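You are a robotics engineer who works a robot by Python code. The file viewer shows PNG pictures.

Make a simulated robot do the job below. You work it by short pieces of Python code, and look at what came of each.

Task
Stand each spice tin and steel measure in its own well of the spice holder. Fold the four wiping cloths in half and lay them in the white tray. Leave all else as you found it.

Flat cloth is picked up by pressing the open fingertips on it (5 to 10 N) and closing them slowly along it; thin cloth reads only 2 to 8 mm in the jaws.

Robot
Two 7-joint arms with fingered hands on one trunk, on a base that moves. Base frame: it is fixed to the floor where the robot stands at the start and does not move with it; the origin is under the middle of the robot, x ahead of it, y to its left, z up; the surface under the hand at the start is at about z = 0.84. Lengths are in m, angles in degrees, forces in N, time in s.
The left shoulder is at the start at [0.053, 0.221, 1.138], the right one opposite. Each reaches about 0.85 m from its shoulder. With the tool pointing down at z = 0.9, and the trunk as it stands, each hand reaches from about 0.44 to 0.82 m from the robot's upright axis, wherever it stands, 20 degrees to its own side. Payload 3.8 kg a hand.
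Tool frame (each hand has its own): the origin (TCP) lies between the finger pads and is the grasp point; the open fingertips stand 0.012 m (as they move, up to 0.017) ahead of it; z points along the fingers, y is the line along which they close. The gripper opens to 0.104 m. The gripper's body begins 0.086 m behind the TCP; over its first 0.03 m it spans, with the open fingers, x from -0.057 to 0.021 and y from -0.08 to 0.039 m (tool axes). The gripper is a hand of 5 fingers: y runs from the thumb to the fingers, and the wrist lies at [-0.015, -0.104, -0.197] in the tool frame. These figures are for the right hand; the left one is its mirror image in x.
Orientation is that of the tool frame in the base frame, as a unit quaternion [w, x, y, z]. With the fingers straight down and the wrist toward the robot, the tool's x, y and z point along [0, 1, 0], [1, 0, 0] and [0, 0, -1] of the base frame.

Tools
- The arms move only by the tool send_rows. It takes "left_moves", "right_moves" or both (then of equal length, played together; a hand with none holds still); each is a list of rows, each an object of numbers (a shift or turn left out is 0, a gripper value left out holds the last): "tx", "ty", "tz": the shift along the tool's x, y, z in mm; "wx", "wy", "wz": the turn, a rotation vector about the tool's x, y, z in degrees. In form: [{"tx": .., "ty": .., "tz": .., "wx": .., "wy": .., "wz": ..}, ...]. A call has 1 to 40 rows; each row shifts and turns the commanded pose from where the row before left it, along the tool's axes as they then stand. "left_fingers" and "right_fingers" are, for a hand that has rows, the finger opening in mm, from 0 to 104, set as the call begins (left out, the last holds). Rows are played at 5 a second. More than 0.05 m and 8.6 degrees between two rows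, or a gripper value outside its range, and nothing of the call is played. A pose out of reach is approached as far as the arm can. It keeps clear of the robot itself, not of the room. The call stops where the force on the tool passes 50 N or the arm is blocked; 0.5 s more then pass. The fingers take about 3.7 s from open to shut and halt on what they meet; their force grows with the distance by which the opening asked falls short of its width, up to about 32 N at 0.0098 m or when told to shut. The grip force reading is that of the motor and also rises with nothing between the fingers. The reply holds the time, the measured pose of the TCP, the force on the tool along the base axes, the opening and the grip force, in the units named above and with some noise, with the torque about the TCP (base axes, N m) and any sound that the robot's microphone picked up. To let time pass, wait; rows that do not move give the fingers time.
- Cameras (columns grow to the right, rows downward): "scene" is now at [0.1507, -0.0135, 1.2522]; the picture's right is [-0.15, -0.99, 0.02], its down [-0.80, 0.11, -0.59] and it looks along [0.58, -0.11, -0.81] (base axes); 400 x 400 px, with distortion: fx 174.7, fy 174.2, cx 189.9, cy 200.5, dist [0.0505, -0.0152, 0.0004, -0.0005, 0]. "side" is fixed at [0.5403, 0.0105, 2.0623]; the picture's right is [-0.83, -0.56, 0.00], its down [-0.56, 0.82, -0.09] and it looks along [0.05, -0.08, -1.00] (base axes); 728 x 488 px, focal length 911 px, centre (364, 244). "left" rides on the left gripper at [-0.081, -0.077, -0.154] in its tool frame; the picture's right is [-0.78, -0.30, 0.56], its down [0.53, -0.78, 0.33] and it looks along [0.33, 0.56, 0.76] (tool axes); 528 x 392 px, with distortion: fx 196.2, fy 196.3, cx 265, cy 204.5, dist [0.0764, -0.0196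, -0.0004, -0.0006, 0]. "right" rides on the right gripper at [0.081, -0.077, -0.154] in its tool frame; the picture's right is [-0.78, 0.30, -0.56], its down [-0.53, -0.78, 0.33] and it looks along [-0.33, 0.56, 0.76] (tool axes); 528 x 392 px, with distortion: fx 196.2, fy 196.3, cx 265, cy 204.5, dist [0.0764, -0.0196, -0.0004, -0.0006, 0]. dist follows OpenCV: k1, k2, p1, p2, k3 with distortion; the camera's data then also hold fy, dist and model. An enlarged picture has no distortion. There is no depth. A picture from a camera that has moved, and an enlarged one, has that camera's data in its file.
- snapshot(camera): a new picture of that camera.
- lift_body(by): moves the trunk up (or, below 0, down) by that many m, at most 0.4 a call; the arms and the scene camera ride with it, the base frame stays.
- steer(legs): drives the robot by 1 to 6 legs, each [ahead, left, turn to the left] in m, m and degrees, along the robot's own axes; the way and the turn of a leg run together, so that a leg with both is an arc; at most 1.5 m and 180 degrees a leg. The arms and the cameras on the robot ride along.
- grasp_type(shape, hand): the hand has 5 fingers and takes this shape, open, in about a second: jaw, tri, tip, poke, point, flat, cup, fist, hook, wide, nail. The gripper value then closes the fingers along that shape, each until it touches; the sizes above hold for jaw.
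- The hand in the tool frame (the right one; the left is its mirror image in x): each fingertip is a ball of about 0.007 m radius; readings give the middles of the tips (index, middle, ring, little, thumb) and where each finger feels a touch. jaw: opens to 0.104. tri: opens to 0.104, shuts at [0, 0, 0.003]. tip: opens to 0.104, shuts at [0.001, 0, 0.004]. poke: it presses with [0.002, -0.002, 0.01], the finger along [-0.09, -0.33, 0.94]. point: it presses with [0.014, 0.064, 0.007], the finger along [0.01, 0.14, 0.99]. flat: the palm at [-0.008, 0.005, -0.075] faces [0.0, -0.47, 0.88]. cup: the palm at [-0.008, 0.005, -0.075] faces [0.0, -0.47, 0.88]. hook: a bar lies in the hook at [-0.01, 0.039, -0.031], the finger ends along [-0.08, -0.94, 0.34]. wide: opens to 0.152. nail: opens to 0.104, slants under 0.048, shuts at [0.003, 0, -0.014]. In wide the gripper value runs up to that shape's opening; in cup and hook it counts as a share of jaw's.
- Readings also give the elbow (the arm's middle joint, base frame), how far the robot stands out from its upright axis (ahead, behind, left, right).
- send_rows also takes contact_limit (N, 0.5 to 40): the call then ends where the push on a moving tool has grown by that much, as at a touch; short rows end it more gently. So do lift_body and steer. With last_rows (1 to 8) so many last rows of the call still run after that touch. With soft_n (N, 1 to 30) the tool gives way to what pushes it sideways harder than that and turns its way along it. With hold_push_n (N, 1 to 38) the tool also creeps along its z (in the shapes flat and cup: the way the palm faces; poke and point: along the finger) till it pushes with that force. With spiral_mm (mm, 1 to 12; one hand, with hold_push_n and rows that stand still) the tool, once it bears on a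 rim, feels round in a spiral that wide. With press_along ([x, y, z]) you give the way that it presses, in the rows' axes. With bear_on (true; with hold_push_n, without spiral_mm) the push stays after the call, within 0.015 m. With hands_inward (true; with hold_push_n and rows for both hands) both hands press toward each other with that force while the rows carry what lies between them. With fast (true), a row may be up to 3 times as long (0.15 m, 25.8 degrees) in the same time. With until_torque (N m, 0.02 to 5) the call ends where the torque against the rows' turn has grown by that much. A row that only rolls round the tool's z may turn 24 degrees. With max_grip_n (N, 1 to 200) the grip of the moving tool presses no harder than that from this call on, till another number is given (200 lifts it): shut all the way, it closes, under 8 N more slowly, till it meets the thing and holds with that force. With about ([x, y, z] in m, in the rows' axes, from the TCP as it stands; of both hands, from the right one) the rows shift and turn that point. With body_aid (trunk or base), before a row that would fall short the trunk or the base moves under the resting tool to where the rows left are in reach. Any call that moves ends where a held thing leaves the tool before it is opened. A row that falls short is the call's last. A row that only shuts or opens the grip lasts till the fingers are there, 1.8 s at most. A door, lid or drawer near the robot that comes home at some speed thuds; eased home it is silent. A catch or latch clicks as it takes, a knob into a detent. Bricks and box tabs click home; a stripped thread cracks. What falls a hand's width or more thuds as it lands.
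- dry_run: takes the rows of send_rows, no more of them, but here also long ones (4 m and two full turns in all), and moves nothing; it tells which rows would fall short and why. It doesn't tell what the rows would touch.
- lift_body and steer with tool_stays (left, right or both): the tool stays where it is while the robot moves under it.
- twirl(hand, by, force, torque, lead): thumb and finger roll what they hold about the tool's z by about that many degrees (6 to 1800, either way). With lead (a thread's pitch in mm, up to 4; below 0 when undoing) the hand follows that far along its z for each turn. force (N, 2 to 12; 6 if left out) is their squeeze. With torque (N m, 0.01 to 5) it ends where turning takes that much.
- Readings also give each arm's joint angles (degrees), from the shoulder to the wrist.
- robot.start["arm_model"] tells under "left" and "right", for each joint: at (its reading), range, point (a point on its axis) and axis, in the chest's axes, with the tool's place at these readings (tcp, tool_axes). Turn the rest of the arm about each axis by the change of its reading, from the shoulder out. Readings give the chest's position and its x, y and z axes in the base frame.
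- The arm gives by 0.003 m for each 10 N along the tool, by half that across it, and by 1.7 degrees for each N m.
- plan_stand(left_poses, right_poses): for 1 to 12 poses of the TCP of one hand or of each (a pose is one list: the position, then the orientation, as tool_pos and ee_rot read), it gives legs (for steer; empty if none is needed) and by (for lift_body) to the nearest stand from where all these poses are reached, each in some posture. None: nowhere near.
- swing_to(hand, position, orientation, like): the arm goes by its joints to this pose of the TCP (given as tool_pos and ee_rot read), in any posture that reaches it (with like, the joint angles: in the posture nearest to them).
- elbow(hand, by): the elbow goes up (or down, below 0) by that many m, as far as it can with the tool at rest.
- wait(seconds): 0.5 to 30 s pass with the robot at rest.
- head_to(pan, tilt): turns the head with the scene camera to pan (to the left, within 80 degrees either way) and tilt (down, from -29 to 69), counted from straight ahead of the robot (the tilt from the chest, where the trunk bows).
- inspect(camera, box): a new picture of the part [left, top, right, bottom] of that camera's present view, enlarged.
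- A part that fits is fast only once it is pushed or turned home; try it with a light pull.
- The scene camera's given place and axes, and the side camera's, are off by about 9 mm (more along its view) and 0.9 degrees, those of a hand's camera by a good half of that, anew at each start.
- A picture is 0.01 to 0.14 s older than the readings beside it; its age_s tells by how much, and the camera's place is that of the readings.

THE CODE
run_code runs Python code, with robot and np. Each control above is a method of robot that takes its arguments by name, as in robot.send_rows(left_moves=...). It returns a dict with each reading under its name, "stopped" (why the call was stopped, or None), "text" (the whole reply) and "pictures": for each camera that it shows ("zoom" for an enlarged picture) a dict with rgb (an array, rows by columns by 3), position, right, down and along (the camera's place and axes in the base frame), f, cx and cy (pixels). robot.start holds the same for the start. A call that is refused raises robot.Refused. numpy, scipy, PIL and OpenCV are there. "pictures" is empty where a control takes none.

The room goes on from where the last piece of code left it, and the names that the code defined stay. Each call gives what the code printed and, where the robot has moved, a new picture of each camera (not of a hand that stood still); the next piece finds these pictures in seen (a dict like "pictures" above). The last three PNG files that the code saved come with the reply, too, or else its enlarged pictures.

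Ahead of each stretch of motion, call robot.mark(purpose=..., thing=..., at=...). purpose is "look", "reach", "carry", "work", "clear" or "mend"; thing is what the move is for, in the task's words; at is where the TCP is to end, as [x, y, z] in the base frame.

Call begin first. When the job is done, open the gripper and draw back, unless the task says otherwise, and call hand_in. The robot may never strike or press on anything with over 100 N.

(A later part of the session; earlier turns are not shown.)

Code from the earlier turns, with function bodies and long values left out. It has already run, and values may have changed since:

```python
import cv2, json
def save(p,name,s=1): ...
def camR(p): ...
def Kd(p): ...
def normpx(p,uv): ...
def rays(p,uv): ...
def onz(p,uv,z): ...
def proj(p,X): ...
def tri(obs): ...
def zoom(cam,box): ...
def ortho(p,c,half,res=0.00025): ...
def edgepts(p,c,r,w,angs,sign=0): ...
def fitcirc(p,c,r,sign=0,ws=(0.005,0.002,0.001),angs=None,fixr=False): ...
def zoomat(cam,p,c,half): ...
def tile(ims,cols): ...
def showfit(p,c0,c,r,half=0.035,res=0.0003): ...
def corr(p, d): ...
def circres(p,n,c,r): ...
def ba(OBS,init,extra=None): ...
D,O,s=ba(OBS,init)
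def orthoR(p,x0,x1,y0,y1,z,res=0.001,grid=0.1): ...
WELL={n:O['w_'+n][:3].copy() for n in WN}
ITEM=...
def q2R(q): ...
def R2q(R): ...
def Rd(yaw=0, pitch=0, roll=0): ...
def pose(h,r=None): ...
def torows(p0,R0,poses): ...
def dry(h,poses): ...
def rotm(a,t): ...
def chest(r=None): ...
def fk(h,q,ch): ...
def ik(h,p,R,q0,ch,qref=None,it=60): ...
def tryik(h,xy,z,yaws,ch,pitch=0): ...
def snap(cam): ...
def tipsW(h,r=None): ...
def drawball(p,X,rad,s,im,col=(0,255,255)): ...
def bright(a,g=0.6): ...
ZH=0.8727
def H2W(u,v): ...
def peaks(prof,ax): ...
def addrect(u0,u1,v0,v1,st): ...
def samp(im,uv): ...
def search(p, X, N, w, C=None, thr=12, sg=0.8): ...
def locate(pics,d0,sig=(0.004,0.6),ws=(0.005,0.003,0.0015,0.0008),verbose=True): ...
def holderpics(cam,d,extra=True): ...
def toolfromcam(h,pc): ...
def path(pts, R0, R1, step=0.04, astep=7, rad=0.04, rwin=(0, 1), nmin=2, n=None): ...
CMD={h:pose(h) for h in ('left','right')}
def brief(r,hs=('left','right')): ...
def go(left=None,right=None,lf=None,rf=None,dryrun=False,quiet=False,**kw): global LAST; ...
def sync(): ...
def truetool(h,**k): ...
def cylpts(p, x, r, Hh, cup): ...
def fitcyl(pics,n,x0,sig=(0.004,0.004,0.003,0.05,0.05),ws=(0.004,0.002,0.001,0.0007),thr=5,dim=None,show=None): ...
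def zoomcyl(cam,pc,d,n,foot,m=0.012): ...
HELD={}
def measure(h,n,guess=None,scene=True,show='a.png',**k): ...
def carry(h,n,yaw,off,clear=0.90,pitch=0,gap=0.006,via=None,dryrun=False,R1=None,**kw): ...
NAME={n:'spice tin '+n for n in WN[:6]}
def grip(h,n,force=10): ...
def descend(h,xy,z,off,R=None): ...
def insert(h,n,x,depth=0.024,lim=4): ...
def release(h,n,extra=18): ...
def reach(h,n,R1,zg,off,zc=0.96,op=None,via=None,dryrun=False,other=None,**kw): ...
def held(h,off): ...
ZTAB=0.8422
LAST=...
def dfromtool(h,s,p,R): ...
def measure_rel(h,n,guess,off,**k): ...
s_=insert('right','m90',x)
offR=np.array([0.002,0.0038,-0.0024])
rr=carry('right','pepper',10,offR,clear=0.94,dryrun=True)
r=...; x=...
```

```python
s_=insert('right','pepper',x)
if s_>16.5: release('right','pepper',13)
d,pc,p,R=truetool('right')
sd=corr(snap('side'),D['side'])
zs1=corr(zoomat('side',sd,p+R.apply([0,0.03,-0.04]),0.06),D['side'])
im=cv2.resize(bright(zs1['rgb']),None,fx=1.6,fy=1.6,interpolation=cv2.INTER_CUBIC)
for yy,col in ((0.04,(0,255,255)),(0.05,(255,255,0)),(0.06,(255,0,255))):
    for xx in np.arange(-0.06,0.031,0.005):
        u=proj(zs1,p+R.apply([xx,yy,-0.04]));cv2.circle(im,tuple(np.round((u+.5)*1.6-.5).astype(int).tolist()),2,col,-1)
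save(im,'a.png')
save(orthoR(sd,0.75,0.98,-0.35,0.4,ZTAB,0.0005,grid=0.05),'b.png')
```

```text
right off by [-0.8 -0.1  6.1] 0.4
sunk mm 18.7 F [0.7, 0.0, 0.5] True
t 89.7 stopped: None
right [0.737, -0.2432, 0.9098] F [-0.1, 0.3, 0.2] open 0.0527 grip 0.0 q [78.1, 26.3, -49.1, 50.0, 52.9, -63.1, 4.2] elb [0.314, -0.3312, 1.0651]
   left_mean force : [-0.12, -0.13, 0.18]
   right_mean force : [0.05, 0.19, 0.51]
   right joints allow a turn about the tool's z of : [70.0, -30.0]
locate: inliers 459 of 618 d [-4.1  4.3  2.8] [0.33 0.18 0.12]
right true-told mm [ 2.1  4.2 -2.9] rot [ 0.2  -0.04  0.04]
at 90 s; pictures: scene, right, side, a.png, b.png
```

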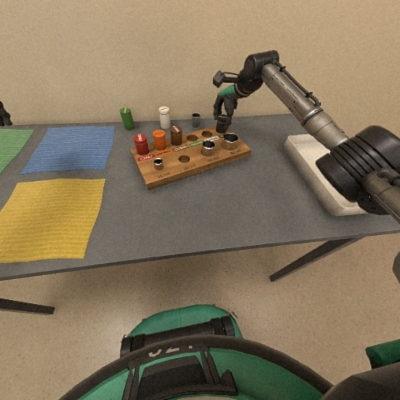

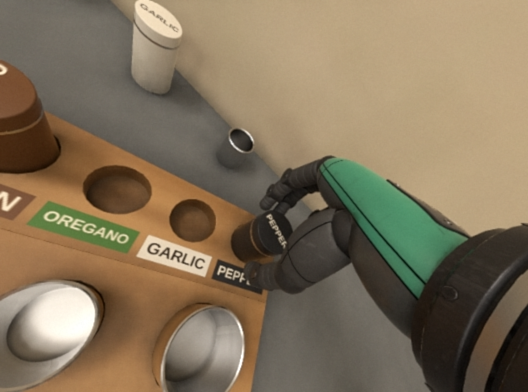

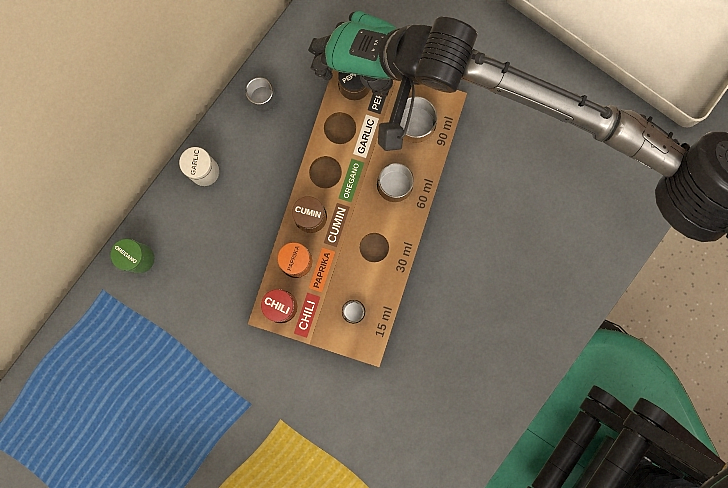

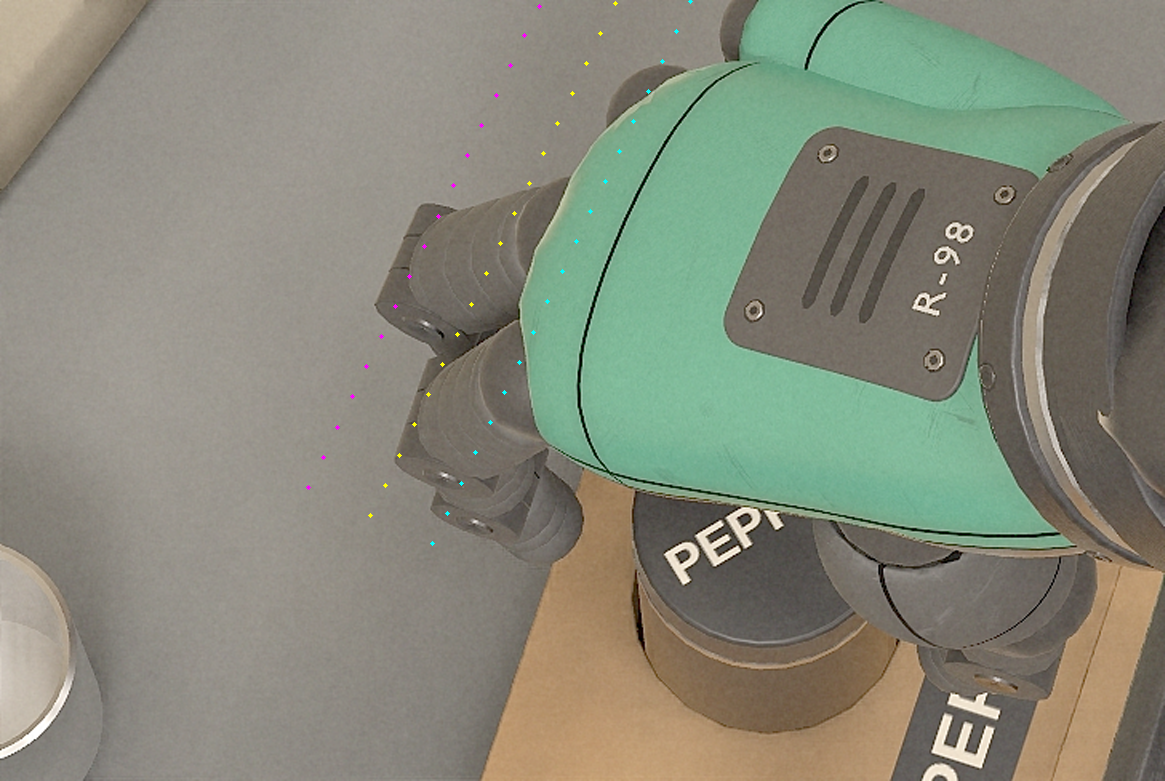

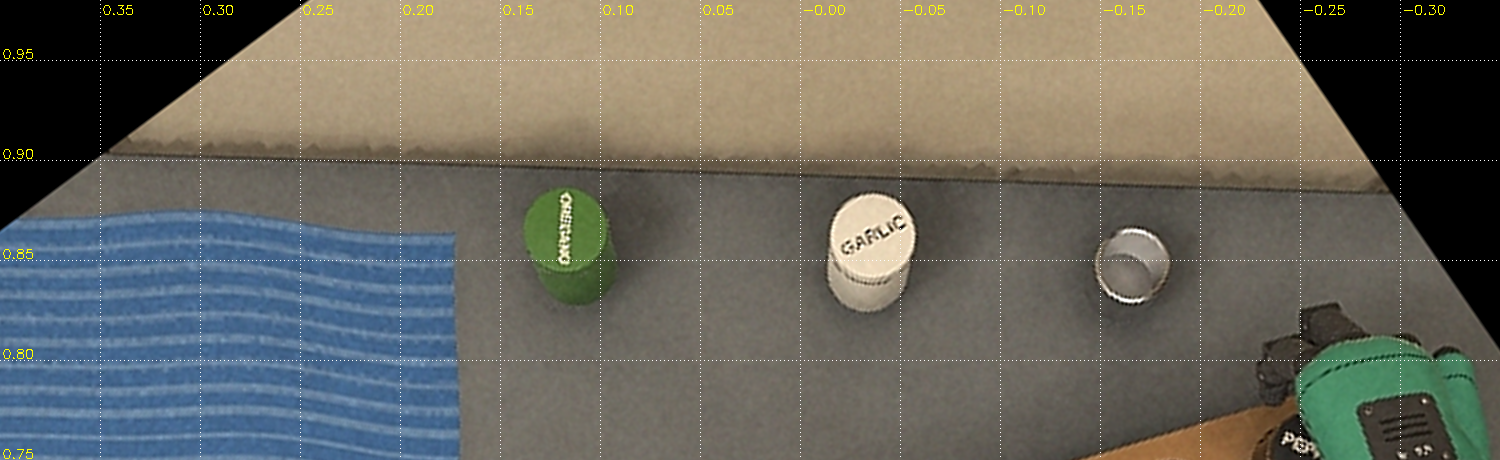

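```python
for dx in (0.11,0.13):
  ch2=(chest()[0]+[dx,0,0],chest()[1])
  for h,n,zg,R1,R2 in (('left','oregano',0.897,Rd(-65,0,20),Rd(-10,0,20)),('right','garlic',0.897,Rd(65,0,-20),Rd(20,0,-20)),('right','m30',0.879,Rd(65,0,-20),Rd(25,0,-20))):
    q=LAST[h+'_joint angles']
    for p_,R_ in ((np.r_[ITEM[n],zg+0.09],R1),(np.r_[ITEM[n],zg],R1),(np.r_[WELL[n][:2],zg+0.1],R2),(np.r_[WELL[n][:2],zg+0.011],R2)):
        q,e,P=ik(h,p_,R_,q,ch2);print(dx,n,np.round(q),round(e*1000,1),'elbow',P[3],'wrist',P[5])
pts=np.array([[-0.015,0.063,-0.04],[-0.052,0.015,-0.04],[-0.058,0.025,-0.075],[-0.035,0.042,-0.07],[-0.016,0.04,0.004],[-0.058,-0.0,-0.13]])
print(Rd(65,0,-20).apply(pts))
```

```text
0.11 oregano [ 93.  19. -68.  47.  84. -61. -49.] 0.1 elbow [0.4466 0.2919 1.1247] wrist [0.7531 0.1836 1.1775]
0.11 oregano [ 85.  19. -69.  46.  83. -53. -52.] 0.1 elbow [0.4417 0.2906 1.0842] wrist [0.7531 0.1836 1.0875]
0.11 oregano [ 99. -12. -81.  57.  44. -91.  48.] 0.0 elbow [0.4424 0.1339 1.1473] wrist [ 0.5923 -0.1566  1.1875]
0.11 oregano [ 91. -11. -87.  57.  40. -84.  53.] 0.1 elbow [0.4407 0.1358 1.1052] wrist [ 0.5922 -0.1565  1.0985]
0.11 garlic [ 89.   7. -54.  42.  66. -65. -45.] 0.1 elbow [ 0.4537 -0.2323  1.109 ] wrist [ 0.7497 -0.1053  1.1774]
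0.11 garlic [ 81.   7. -55.  41.  65. -56. -48.] 0.1 elbow [ 0.4462 -0.2315  1.0682] wrist [ 0.7497 -0.1053  1.0874]
0.11 garlic [ 77.  39. -54.  99.  42. -87.  19.] 0.1 elbow [ 0.3924 -0.3872  1.0674] wrist [ 0.6057 -0.1668  1.1874]
0.11 garlic [ 68.  41. -58.  99.  36. -78.  22.] 0.0 elbow [ 0.3747 -0.3926  1.0343] wrist [ 0.6057 -0.1668  1.0984]
0.11 m30 [ 82.  23. -49.  53.  71. -68. -53.] 0.1 elbow [ 0.4339 -0.3153  1.0832] wrist [ 0.7432 -0.2316  1.1594]
0.11 m30 [ 75.  22. -50.  51.  71. -59. -57.] 0.2 elbow [ 0.4245 -0.3115  1.0458] wrist [ 0.743  -0.2315  1.0694]
0.11 m30 [  69.   33.  -56.  123.   36. -103.   33.] 0.0 elbow [ 0.3957 -0.36    1.0308] wrist [ 0.4777 -0.0728  1.1694]
0.11 m30 [ 61.  36. -63. 122.  26. -92.  36.] 0.0 elbow [ 0.3689 -0.3726  0.9986] wrist [ 0.4778 -0.0728  1.0804]
0.13 oregano [ 91.  25. -69.  57.  83. -61. -43.] 0.1 elbow [0.4584 0.3181 1.1182] wrist [0.7531 0.1835 1.1775]
0.13 oregano [ 83.  25. -70.  56.  81. -53. -46.] 0.1 elbow [0.4524 0.3177 1.0789] wrist [0.753  0.1835 1.0875]
0.13 oregano [ 97. -10. -80.  63.  43. -94.  51.] 0.1 elbow [0.4653 0.1438 1.1407] wrist [ 0.5922 -0.1565  1.1875]
0.13 oregano [ 89.  -9. -86.  63.  38. -88.  55.] 0.1 elbow [0.4628 0.1463 1.0987] wrist [ 0.5923 -0.1565  1.0985]
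0.13 garlic [ 86.  12. -54.  54.  65. -66. -39.] 0.1 elbow [ 0.4696 -0.257   1.0939] wrist [ 0.7497 -0.1053  1.1774]
0.13 garlic [ 78.  12. -56.  53.  63. -58. -41.] 0.1 elbow [ 0.4598 -0.2577  1.0534] wrist [ 0.7497 -0.1053  1.0874]
0.13 garlic [ 75.  41. -53. 104.  42. -89.  20.] 0.0 elbow [ 0.4044 -0.3959  1.0632] wrist [ 0.6057 -0.1668  1.1874]
0.13 garlic [ 66.  43. -57. 104.  35. -80.  24.] 0.0 elbow [ 0.3852 -0.4019  1.031 ] wrist [ 0.6057 -0.1668  1.0984]
0.13 m30 [ 80.  28. -50.  62.  71. -68. -48.] 0.2 elbow [ 0.4431 -0.3361  1.0724] wrist [ 0.743  -0.2316  1.1594]
0.13 m30 [ 72.  27. -51.  60.  70. -60. -52.] 0.1 elbow [ 0.4318 -0.3335  1.0358] wrist [ 0.7431 -0.2315  1.0694]
0.13 m30 [  68.   34.  -56.  127.   36. -105.   35.] 0.0 elbow [ 0.4125 -0.3627  1.0275] wrist [ 0.4778 -0.0728  1.1694]
0.13 m30 [ 60.  37. -64. 126.  25. -95.  38.] 0.0 elbow [ 0.3839 -0.3769  0.9961] wrist [ 0.4778 -0.0728  1.0804]
[[ 0.027   0.0569  0.0427]
 [ 0.0382 -0.0013  0.0554]
 [ 0.0367  0.0105  0.0903]
 [ 0.0259  0.0343  0.0777]
 [ 0.0318  0.0293  0.0017]
 [ 0.0091 -0.0042  0.142 ]]
at 90 s; pictures: none, as the robot has not moved
```

```python
robot.mark(purpose='reach',thing=NAME['oregano'],at=[0.842,0.105,0.897])
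p0,R0=CMD['right'];par=path([p0,p0+[0,0,0.07],[0.60,-0.42,1.0]],R0,Rd(55,0,-15),rwin=(0.22,1),rad=0.03)
p0,R0=CMD['left'];pal=path([p0,[0.69,0.11,0.975]],R0,Rd(-65,0,20))
rr=go(left=pal,right=par,dryrun=True)
if 'every row' in rr['text']:
    go(left=pal,right=par,lf=54)
    LAST=robot.steer(legs=[[0.115,0,0]]);sync();brief(LAST);print(LAST['robot x, y, heading'],LAST['chest position'])
```

```text
12 rows; ['every row is in reach']
t 92.6 stopped: None
left [0.6902, 0.109, 0.9755] F [-1.3, -0.8, -0.1] open 0.0541 grip 0.1 q [88.2, 29.9, -67.9, 68.3, 79.4, -60.9, -37.8] elb [0.3169, 0.3429, 1.104]
right [0.5998, -0.4203, 1.0] F [-0.4, -0.8, -0.1] open 0.0527 grip 0.1 q [67.7, 60.1, -33.4, 74.2, 87.4, -79.3, -56.1] elb [0.2019, -0.466, 1.0801]
   left joints allow a turn about the tool's z of : [40.0, -150.0]
   right joints allow a turn about the tool's z of : [140.0, -60.0]
t 94.1 stopped: None
left [0.8105, 0.109, 0.9733] F [-1.1, -0.6, 0.2] open 0.0541 grip 0.0 q [88.2, 29.9, -67.8, 68.0, 79.6, -61.1, -37.8] elb [0.4349, 0.342, 1.104]
right [0.7194, -0.4207, 0.9984] F [0.1, -0.9, -0.2] open 0.0527 grip 0.0 q [67.7, 60.1, -33.5, 74.1, 87.3, -79.4, -56.1] elb [0.319, -0.4662, 1.08]
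[0.1144, 0.0023, 0.2] [0.1337, -0.0002, 1.1465]
at 94 s; pictures: scene, right, left, side
```

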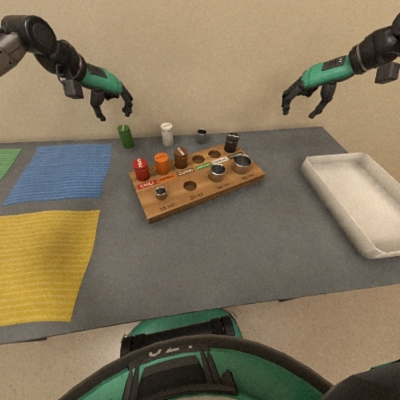

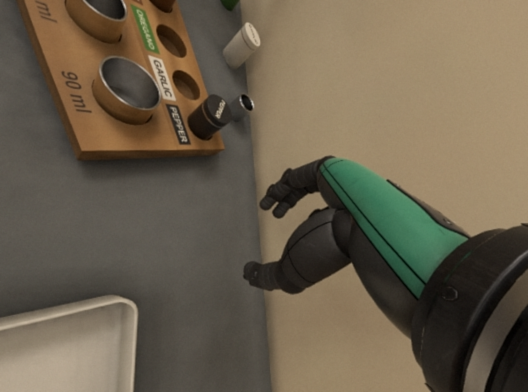

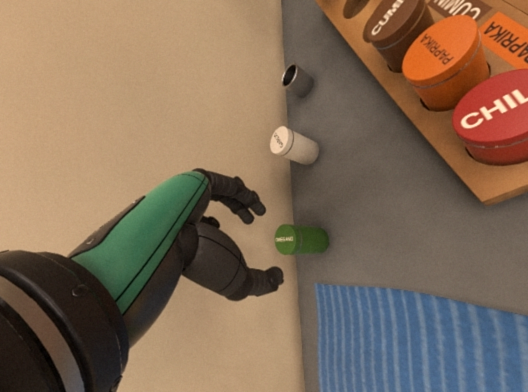

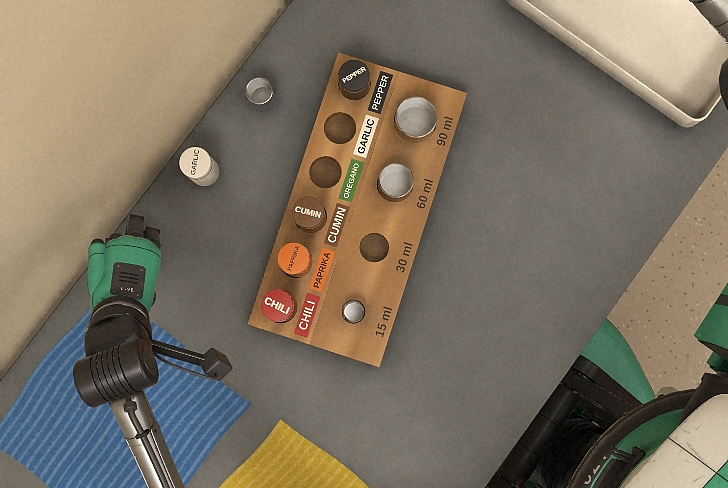

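```python
sS,ps=holderpics('scene',D['scene']);dS=locate(ps,D['scene'],sig=(0.004,0.4));print(np.round(D['scene'][:3]*1000,1),np.round(np.degrees(D['scene'][3:]),2))
truetool('right');truetool('left')
offL=np.array([0.003,0.007,0.0005])
x=measure_rel('left','oregano',np.r_[ITEM['oregano'],ZTAB,0,0],offL,sig=(0.004,0.004,0.001,0.005,0.005))
save(zoom('left',[220,0,380,392]),'b.png',2)
```

```text
locate: inliers 843 of 1053 d [-1.  -2.1 -2.7] [-0.38  0.64  0.38]
[ 0.7 -2.5 -3.5] [-0.39  0.49  0.47]
locate: inliers 563 of 722 d [-1.4  4.4  5.7] [0.57 0.36 0.23]
right true-told mm [ 4.2  4.3 -3.1] rot [ 0.39 -0.16  0.08]
locate: inliers 194 of 249 d [ 7.8  0.4 -3.8] [ 0.76 -2.21 -0.81]
left true-told mm [ 4.  -1.2 -0.9] rot [-1.48 -1.81  0.16]
oregano foot [0.8461 0.1077 0.8416] tilt deg [0.4 0.7] inl [(84, 111)]
in tool [-20.3  21.4 133.2]
at 94 s; pictures: a.png, b.png
```

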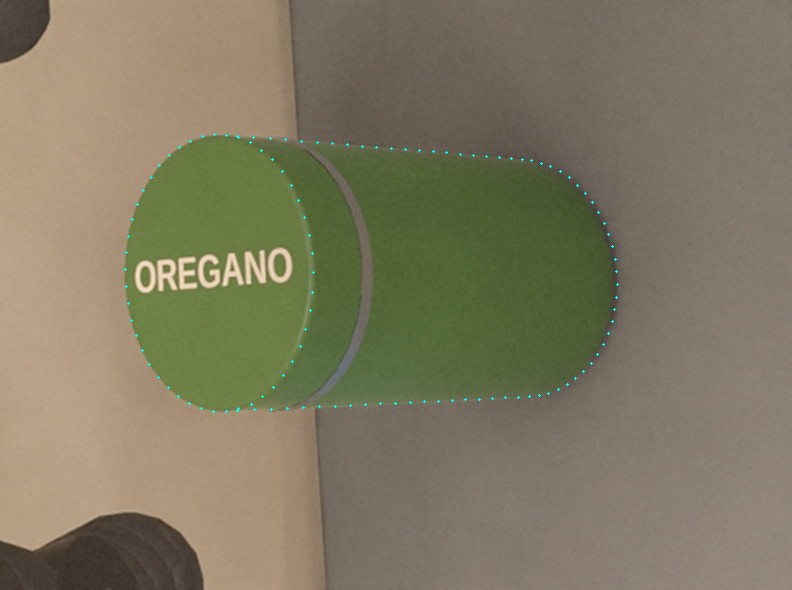

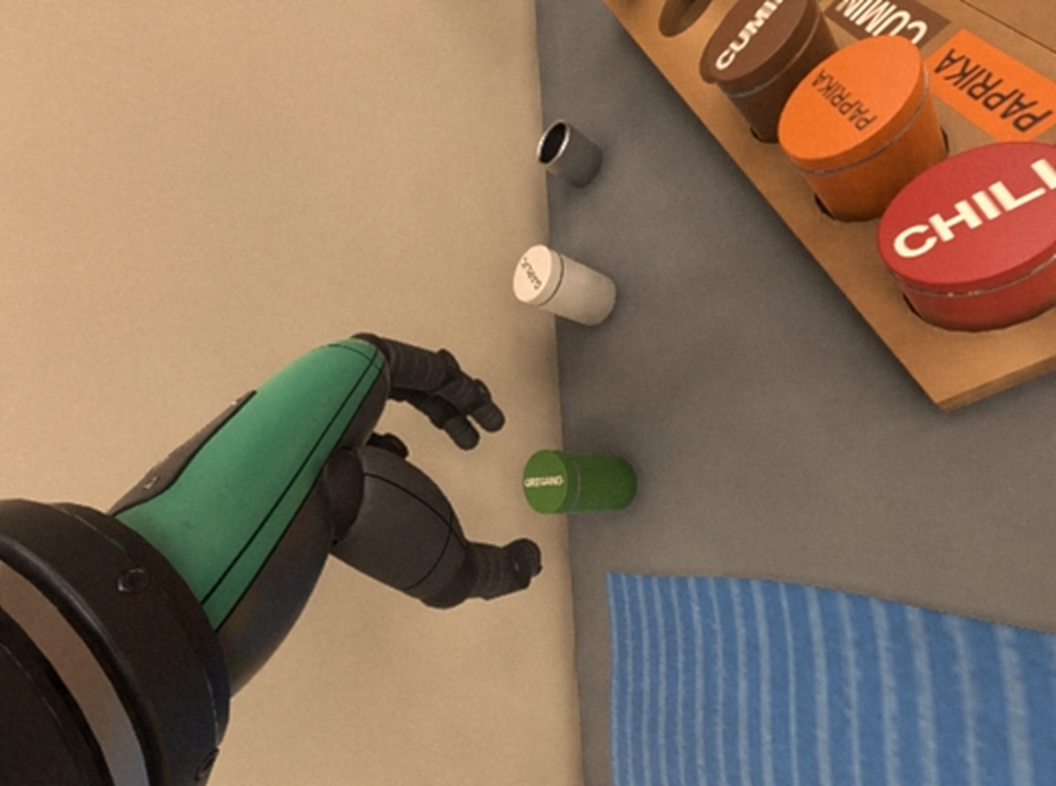

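```python
p0,R0=CMD['left'];tg=np.array([0.8457,0.1082,0.895])-offL
pa=path([p0,tg+[-0.004,0,0.045],tg],R0,Rd(-65,0,20),step=0.018,rad=0.03)
rr=go(left=pa,dryrun=True)
if 'every row' in rr['text']:
    go(left=pa)
    x=measure_rel('left','oregano',np.r_[0.8457,0.1082,ZTAB,0,0],offL,sig=(0.004,0.004,0.001,0.005,0.005))
```

```text
8 rows; ['every row is in reach']
left off by [-2.5 -0.3  2.1] 0.2
t 96.1 stopped: None
left [0.8402, 0.1009, 0.8966] F [-1.5, -0.5, 0.2] open 0.0541 grip 0.1 q [82.8, 21.5, -67.6, 52.8, 79.1, -53.7, -47.4] elb [0.4451, 0.302, 1.0759]
   left joints allow a turn about the tool's z of : [20.0, -130.0]
oregano foot [0.8456 0.1083 0.8423] tilt deg [0.6 0.8] inl [(82, 104)]
in tool [-16.5   0.5  52.3]
at 96 s; pictures: scene, left, side, a.png
```

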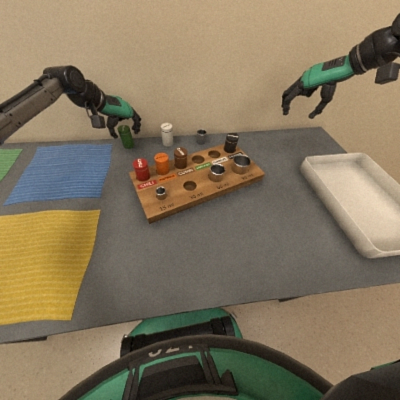

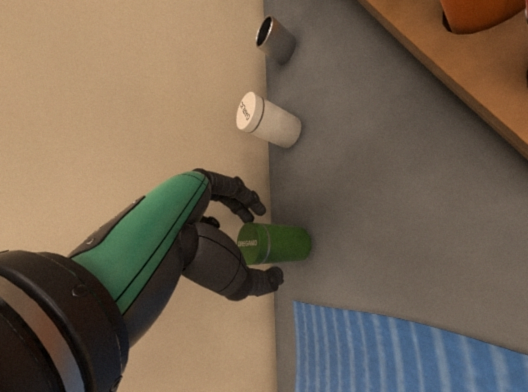

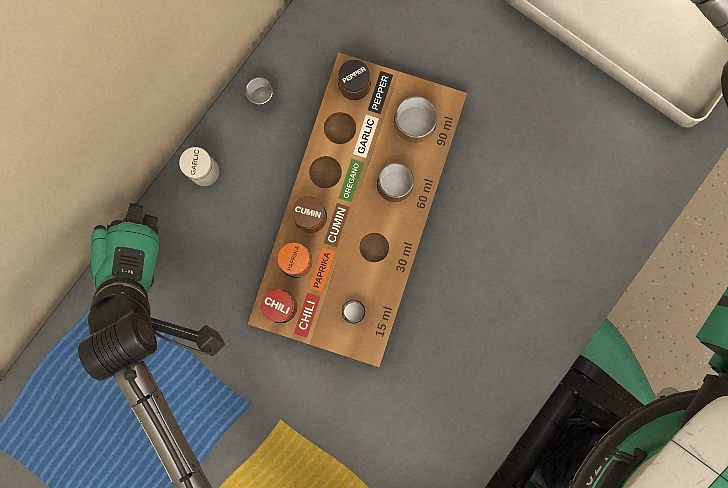

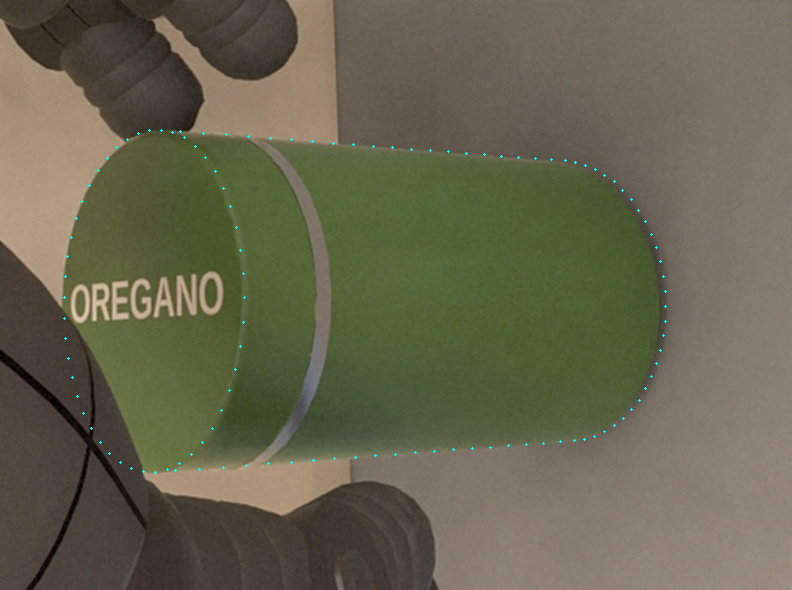

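```python
r=grip('left','oregano',10)
x=measure_rel('left','oregano',np.r_[0.8457,0.1082,ZTAB,0,0],offL,sig=(0.004,0.004,0.001,0.05,0.05))
p,R=pose('left');p=p+offL;a=np.r_[x[3:],1];HELD['left']=(R.inv().apply(x[:3]-p),R.inv().apply(a/np.linalg.norm(a)))
def carry(h,n,R1,off,clear=0.90,gap=0.007,via=None,dryrun=False,**kw):
    p0,R0=CMD[h];ft=HELD[h][0];dz=-R1.apply(ft)[2]
    tgt=np.r_[WELL[n][:2],ZH+gap]-R1.apply(ft)-off
    zc=clear+dz-off[2]
    pts=[p0,np.r_[p0[:2]-[0.008,0],zc]]+([np.r_[v,zc] for v in via] if via else [])+[np.r_[tgt[:2],zc],tgt]
    pa=path(pts,R0,R1,rad=0.03,rwin=(0.2,0.85))
    if not dryrun: robot.mark(purpose='carry',thing=NAME[n],at=[float(a) for a in tgt-[0,0,0.026]])
    return go(**{h:pa},dryrun=dryrun,**kw)
carry('left','oregano',Rd(-10,0,20),np.array([0.004,0.008,0]),clear=0.94,dryrun=True);
```

```text
t 97.4 stopped: None
left [0.8402, 0.101, 0.8965] F [-1.5, -0.5, 0.3] open 0.0347 grip 9.7 q [82.8, 21.5, -67.6, 52.9, 79.1, -53.7, -47.3] elb [0.4451, 0.302, 1.0759]
   left_mean force : [-1.53, -0.74, 0.28]
   left_touch : [[-0.0074, 0.0193, 0.0039], [0.0071, 0.0196, 0.0027], None, None, [0.0002, -0.019, 0.0031]]
   right_mean force : [-0.22, -0.68, -0.1]
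   left joints allow a turn about the tool's z of : [20.0, -130.0]
oregano foot [0.8457 0.1068 0.8423] tilt deg [1.2 0.7] inl [(70, 92)]
in tool [-17.   2.  52.]
15 rows; ['every row is in reach']
at 97 s; pictures: scene, left, side, a.png
```

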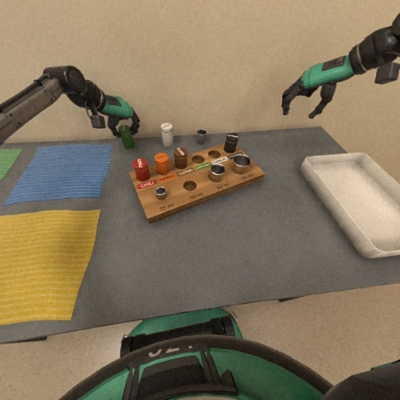

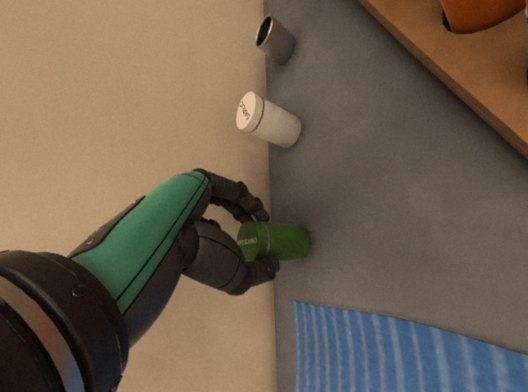

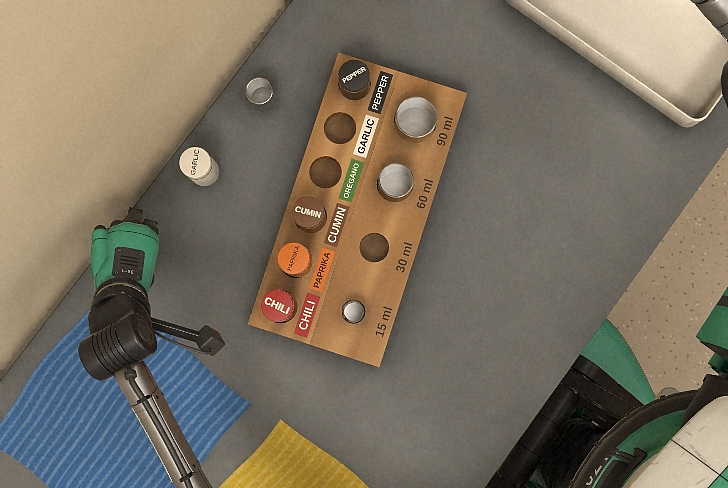

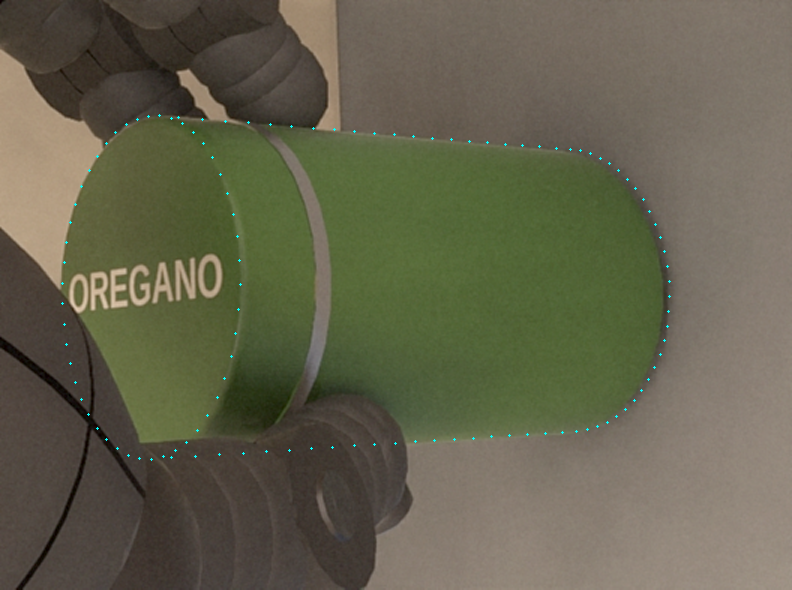

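```python
r=carry('left','oregano',Rd(-10,0,20),np.array([0.004,0.008,0]),clear=0.94,gap=0.009)
x,off=measure('left','oregano',ws=(0.003,0.0015,0.0007));print('err mm',(x[:3]-WELL['oregano'])*1000)
```

```text
t 100.9 stopped: None
left [0.6989, -0.1321, 0.9357] F [-1.0, 0.1, -0.9] open 0.0343 grip 9.9 q [95.7, -11.6, -88.8, 59.1, 45.3, -87.0, 55.1] elb [0.4501, 0.1331, 1.1271]
   left_touch : [[-0.0071, 0.0193, 0.0043], [0.0069, 0.0198, 0.0038], None, None, [-0.0001, -0.0191, 0.0032]]
   left joints allow a turn about the tool's z of : [80.0, -20.0]
locate: inliers 745 of 874 d [-4.6 -1.7 -1.1] [-0.62  0.29  0.17]
left true-told mm [4.9 7.2 0.8] rot [0.17 0.76 0.31]
oregano foot [ 0.7056 -0.1218  0.8823] tilt deg [ 0.  -0.6] inl [(82, 105), (42, 92)]
in tool [-15.6   1.9  52.1] [ 0.3356 -0.0094 -0.942 ]
err mm [1.2507 0.3895 9.4922]
at 101 s; pictures: scene, left, side, a.png
```

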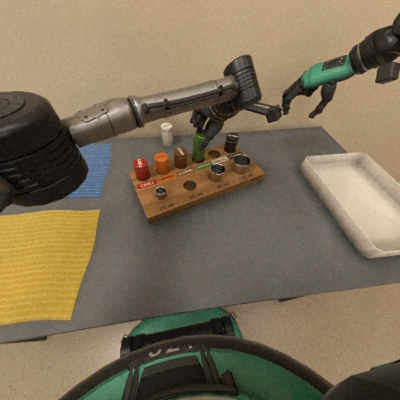

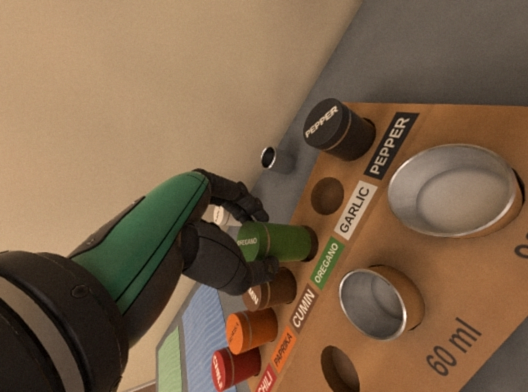

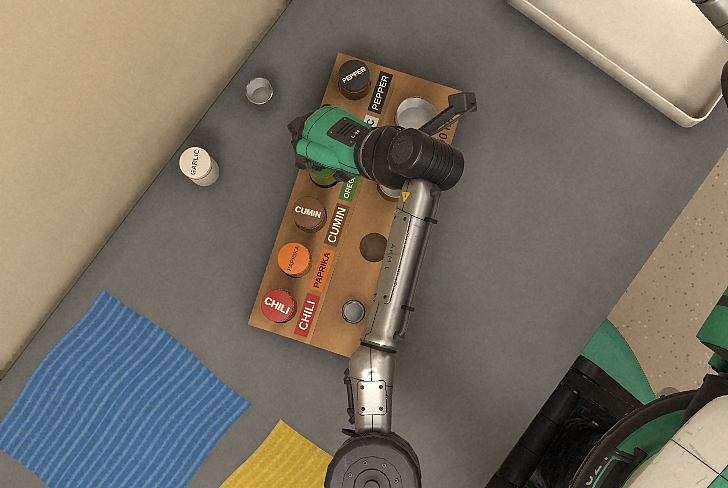

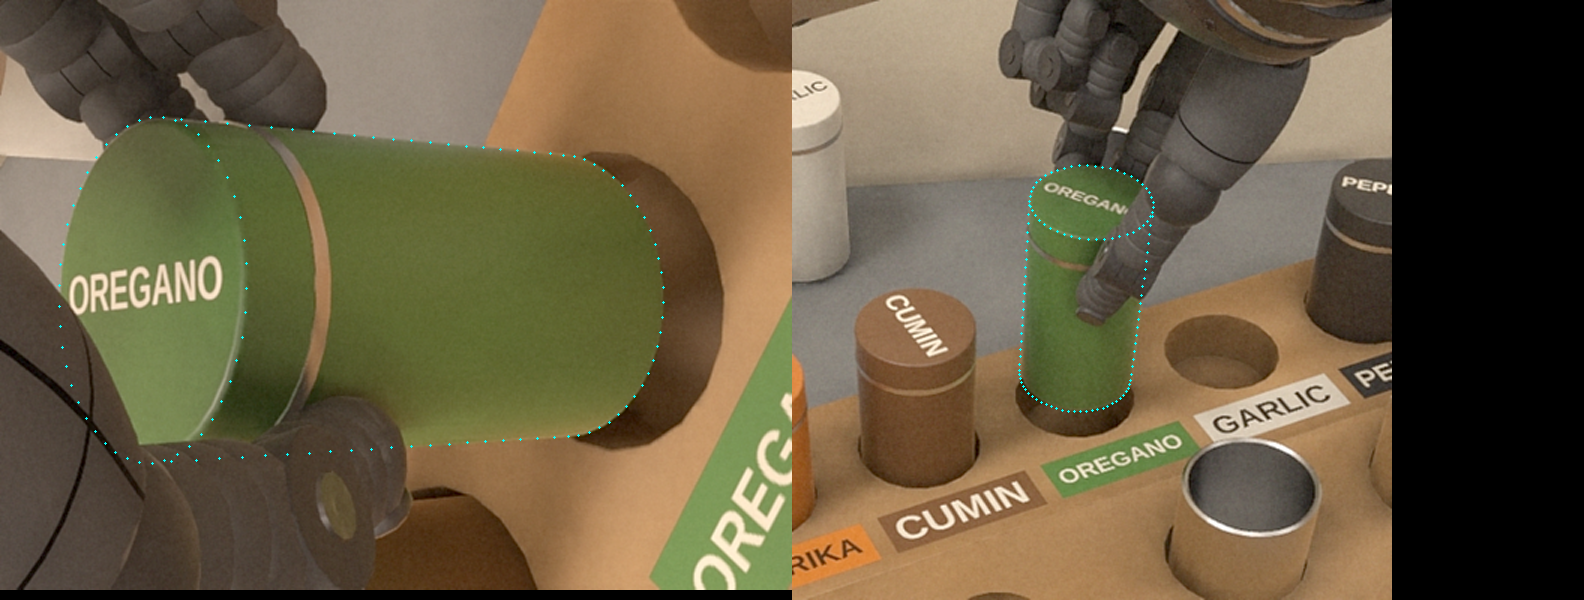

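```python
s_=insert('left','oregano',x)
if s_>16.5:
    release('left','oregano',14)
    p0,R0=CMD['left'];pal=path([p0,p0+[0,-0.01,0.075],[0.66,0.38,1.02]],R0,Rd(-10),step=0.045,rad=0.03,rwin=(0.12,1))
    offR=np.array([0.004,0.004,-0.003])
    p0,R0=CMD['right'];tg=np.r_[ITEM['m30'],0.925]-offR-[0.008,0,0]
    par=[CMD['right']]*6+path([p0,tg+[-0.01,-0.01,0.04],tg],R0,Rd(65,0,-20),rad=0.04,step=0.035)
    rr=go(left=pal,right=par,dryrun=True)
    if 'every row' in rr['text']:
        robot.mark(purpose='reach',thing=NAME['m30'],at=[0.832,-0.163,0.882])
        go(left=pal,right=par)
        x=measure_rel('right','m30',np.r_[ITEM['m30'],ZTAB,0,0],offR,sig=(0.004,0.004,0.001,0.005,0.005))
```

```text
left off by [ 1.3 -0.3  4. ] 0.1
sunk mm 19.2 F [-0.9, -0.1, 0.2] True
t 104.9 stopped: None
left [0.6982, -0.1322, 0.9067] F [-1.0, -0.4, 0.3] open 0.0527 grip 0.0 q [92.8, -11.7, -90.2, 58.7, 43.3, -85.2, 56.4] elb [0.449, 0.1321, 1.1121]
   left_mean force : [-0.9, -0.24, 0.48]
   right_mean force : [-0.1, -0.7, -0.02]
   left joints allow a turn about the tool's z of : [80.0, -20.0]
17 rows; ['every row is in reach']
left off by [-2.2  0.8 -0.5] 0.2
right off by [-1.9 -0.2  1.8] 0.4
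t 108.7 stopped: None
left [0.6578, 0.3808, 1.0195] F [-0.4, -0.2, 0.0] open 0.053 grip 0.0 q [89.7, 80.0, -67.9, 101.9, 83.3, -67.1, 12.5] elb [0.2489, 0.5041, 1.1401]
right [0.8219, -0.1637, 0.9298] F [-0.6, -0.7, -0.2] open 0.0527 grip 0.0 q [74.6, 27.8, -47.9, 63.5, 68.7, -65.6, -49.7] elb [0.423, -0.3379, 1.05]
   left joints allow a turn about the tool's z of : [100.0, -160.0]
   right joints allow a turn about the tool's z of : [160.0, -30.0]
m30 foot [ 0.8389 -0.1603  0.8422] tilt deg [-1.   0.3] inl [(131, 162)]
in tool [18.3  5.1 83.5]
at 109 s; pictures: scene, right, left, side, a.png
```

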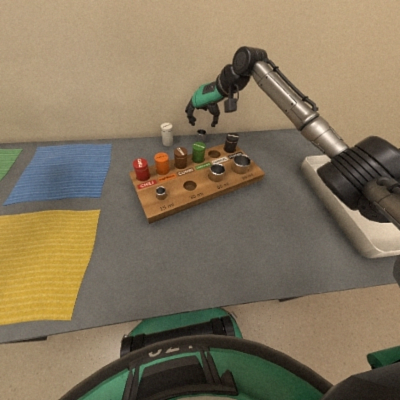

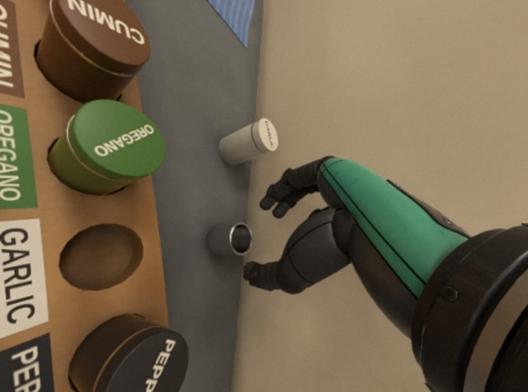

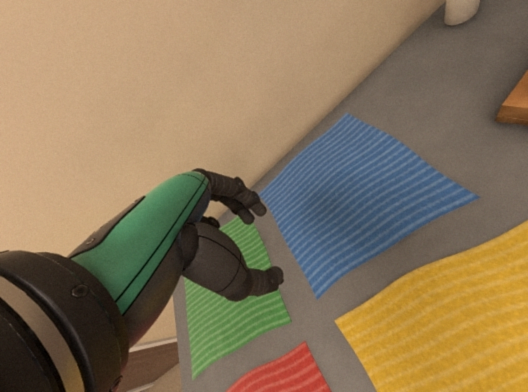

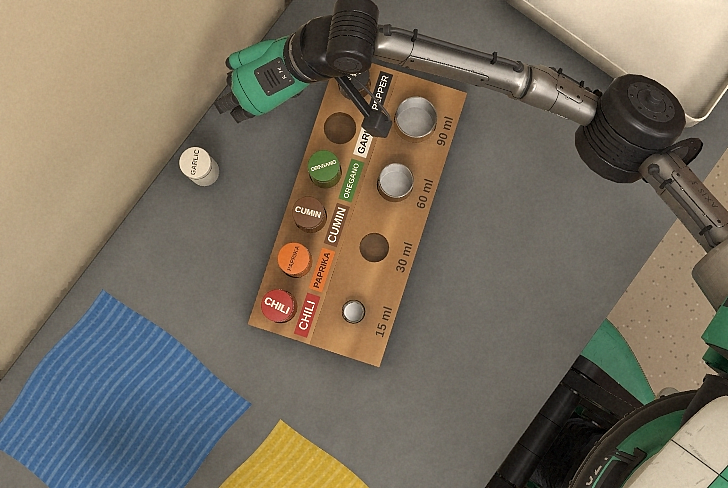

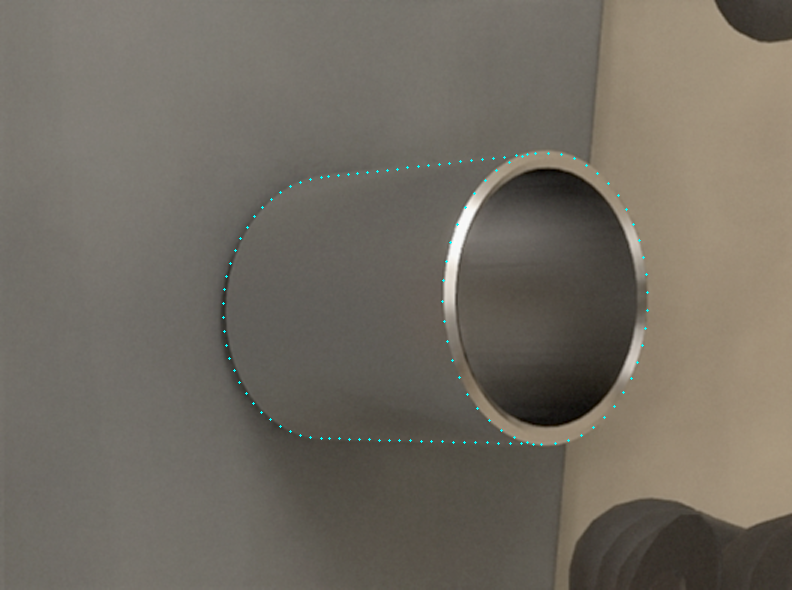

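```python
descend('right',[0.8370,-0.1598],0.8795,offR,Rd(65,0,-20));print(pose('right')[0]+offR)
x=measure_rel('right','m30',np.r_[x[:3],0,0],offR,sig=(0.004,0.004,0.001,0.005,0.005))
e=x[:2]-(pose('right')[0]+offR)[:2];print(e)
if np.linalg.norm(e)<0.004 and pose('right')[0][2]+offR[2]<0.8812:
    r=grip('right','m30',9)
    x=measure_rel('right','m30',np.r_[x[:3],0,0],offR,sig=(0.004,0.004,0.001,0.05,0.05))
```

```text
[ 0.8372 -0.1595  0.8798]
m30 foot [ 0.839  -0.16    0.8418] tilt deg [-0.7  0.1] inl [(123, 161)]
in tool [11.1  0.1 36.4]
[ 0.0018 -0.0005]
t 111.5 stopped: None
right [0.8331, -0.1636, 0.883] F [-0.6, -0.9, -0.1] open 0.0303 grip 8.7 q [72.3, 24.6, -47.8, 56.3, 69.1, -61.0, -54.9] elb [0.425, -0.323, 1.037]
   left_mean force : [-0.29, -0.33, 0.19]
   right_mean force : [-0.6, -0.76, 0.02]
   right_touch : [[0.0064, 0.0165, 0.0045], [-0.0073, 0.0155, 0.0043], None, None, [0.0001, -0.0177, 0.0021]]
   right joints allow a turn about the tool's z of : [150.0, -20.0]
m30 foot [ 0.8405 -0.1603  0.8419] tilt deg [-1.9  1.3] inl [(113, 149)]
in tool [ 9.6  0.7 37. ]
at 112 s; pictures: scene, right, side, a.png
```

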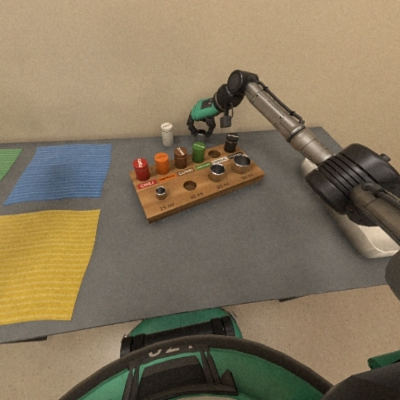

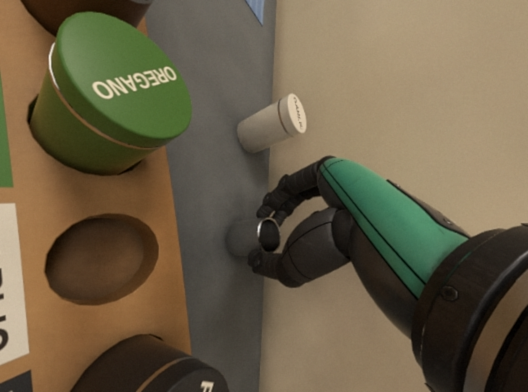

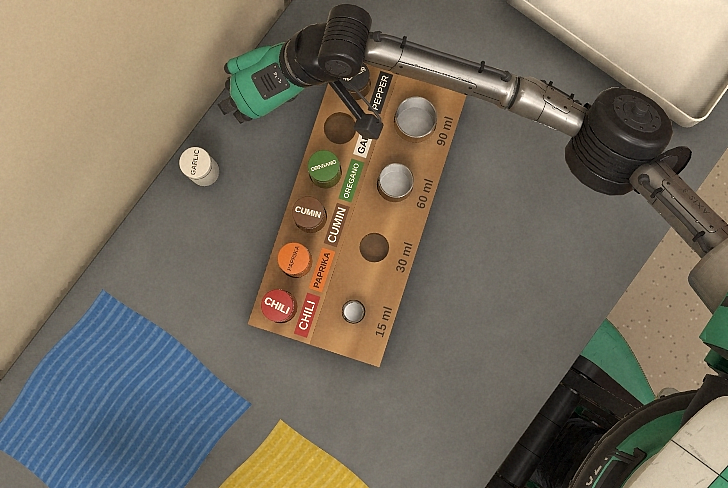

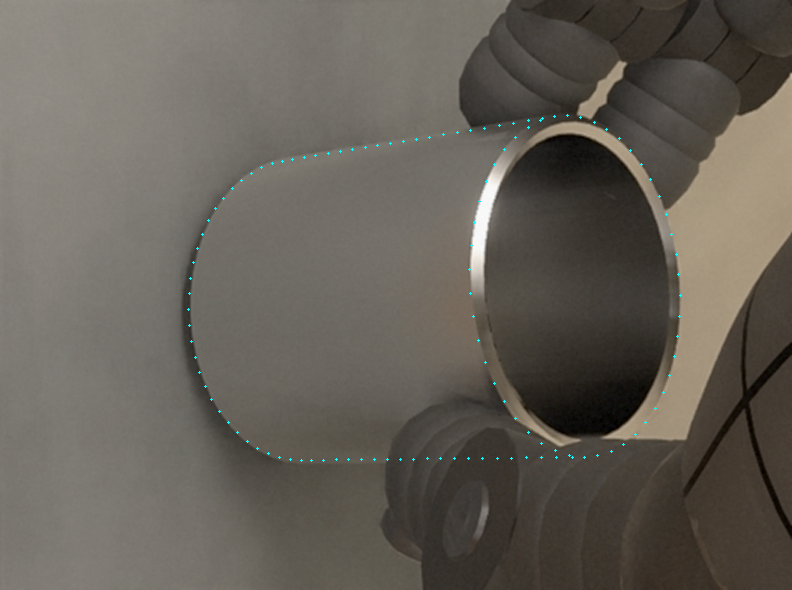

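```python
p,R=pose('right');p=p+offR;a=np.r_[x[3:],1];HELD['right']=(R.inv().apply(x[:3]-p),R.inv().apply(a/np.linalg.norm(a)))
o2=np.array([0.003,0.003,-0.003])
rr=carry('right','m30',Rd(42,0,-19),o2,clear=0.945,dryrun=True)
if 'every row' in rr['text']:
    r=carry('right','m30',Rd(42,0,-19),o2,clear=0.945,gap=0.008)
    x,off=measure('right','m30',ws=(0.0025,0.0012,0.0007));print('err mm',(x[:3]-WELL['m30'])*1000)
```

```text
13 rows; ['every row is in reach']
t 114.8 stopped: None
right [0.5892, -0.079, 0.9228] F [-0.2, -0.8, 0.4] open 0.0292 grip 8.7 q [60.3, 43.0, -56.2, 127.7, 39.0, -84.1, 20.2] elb [0.361, -0.403, 1.0111]
   right_touch : [[0.0076, 0.0146, 0.0034], [-0.0081, 0.0155, 0.0045], None, None, [-0.001, -0.018, 0.0026]]
   right joints allow a turn about the tool's z of : [50.0, -210.0]
locate: inliers 479 of 650 d [-2.1  5.5  2.4] [0.38 0.19 0.17]
right true-told mm [ 1.4  2.  -2.2] rot [ 0.28 -0.1   0.07]
m30 foot [ 0.593  -0.0782  0.8824] tilt deg [-0.5  0.2] inl [(113, 145), (56, 77)]
in tool [ 9.7  0.8 37. ] [-0.3099 -0.0004 -0.9508]
err mm [-2.0182 -1.1999  9.6923]
at 115 s; pictures: scene, right, side, a.png
```

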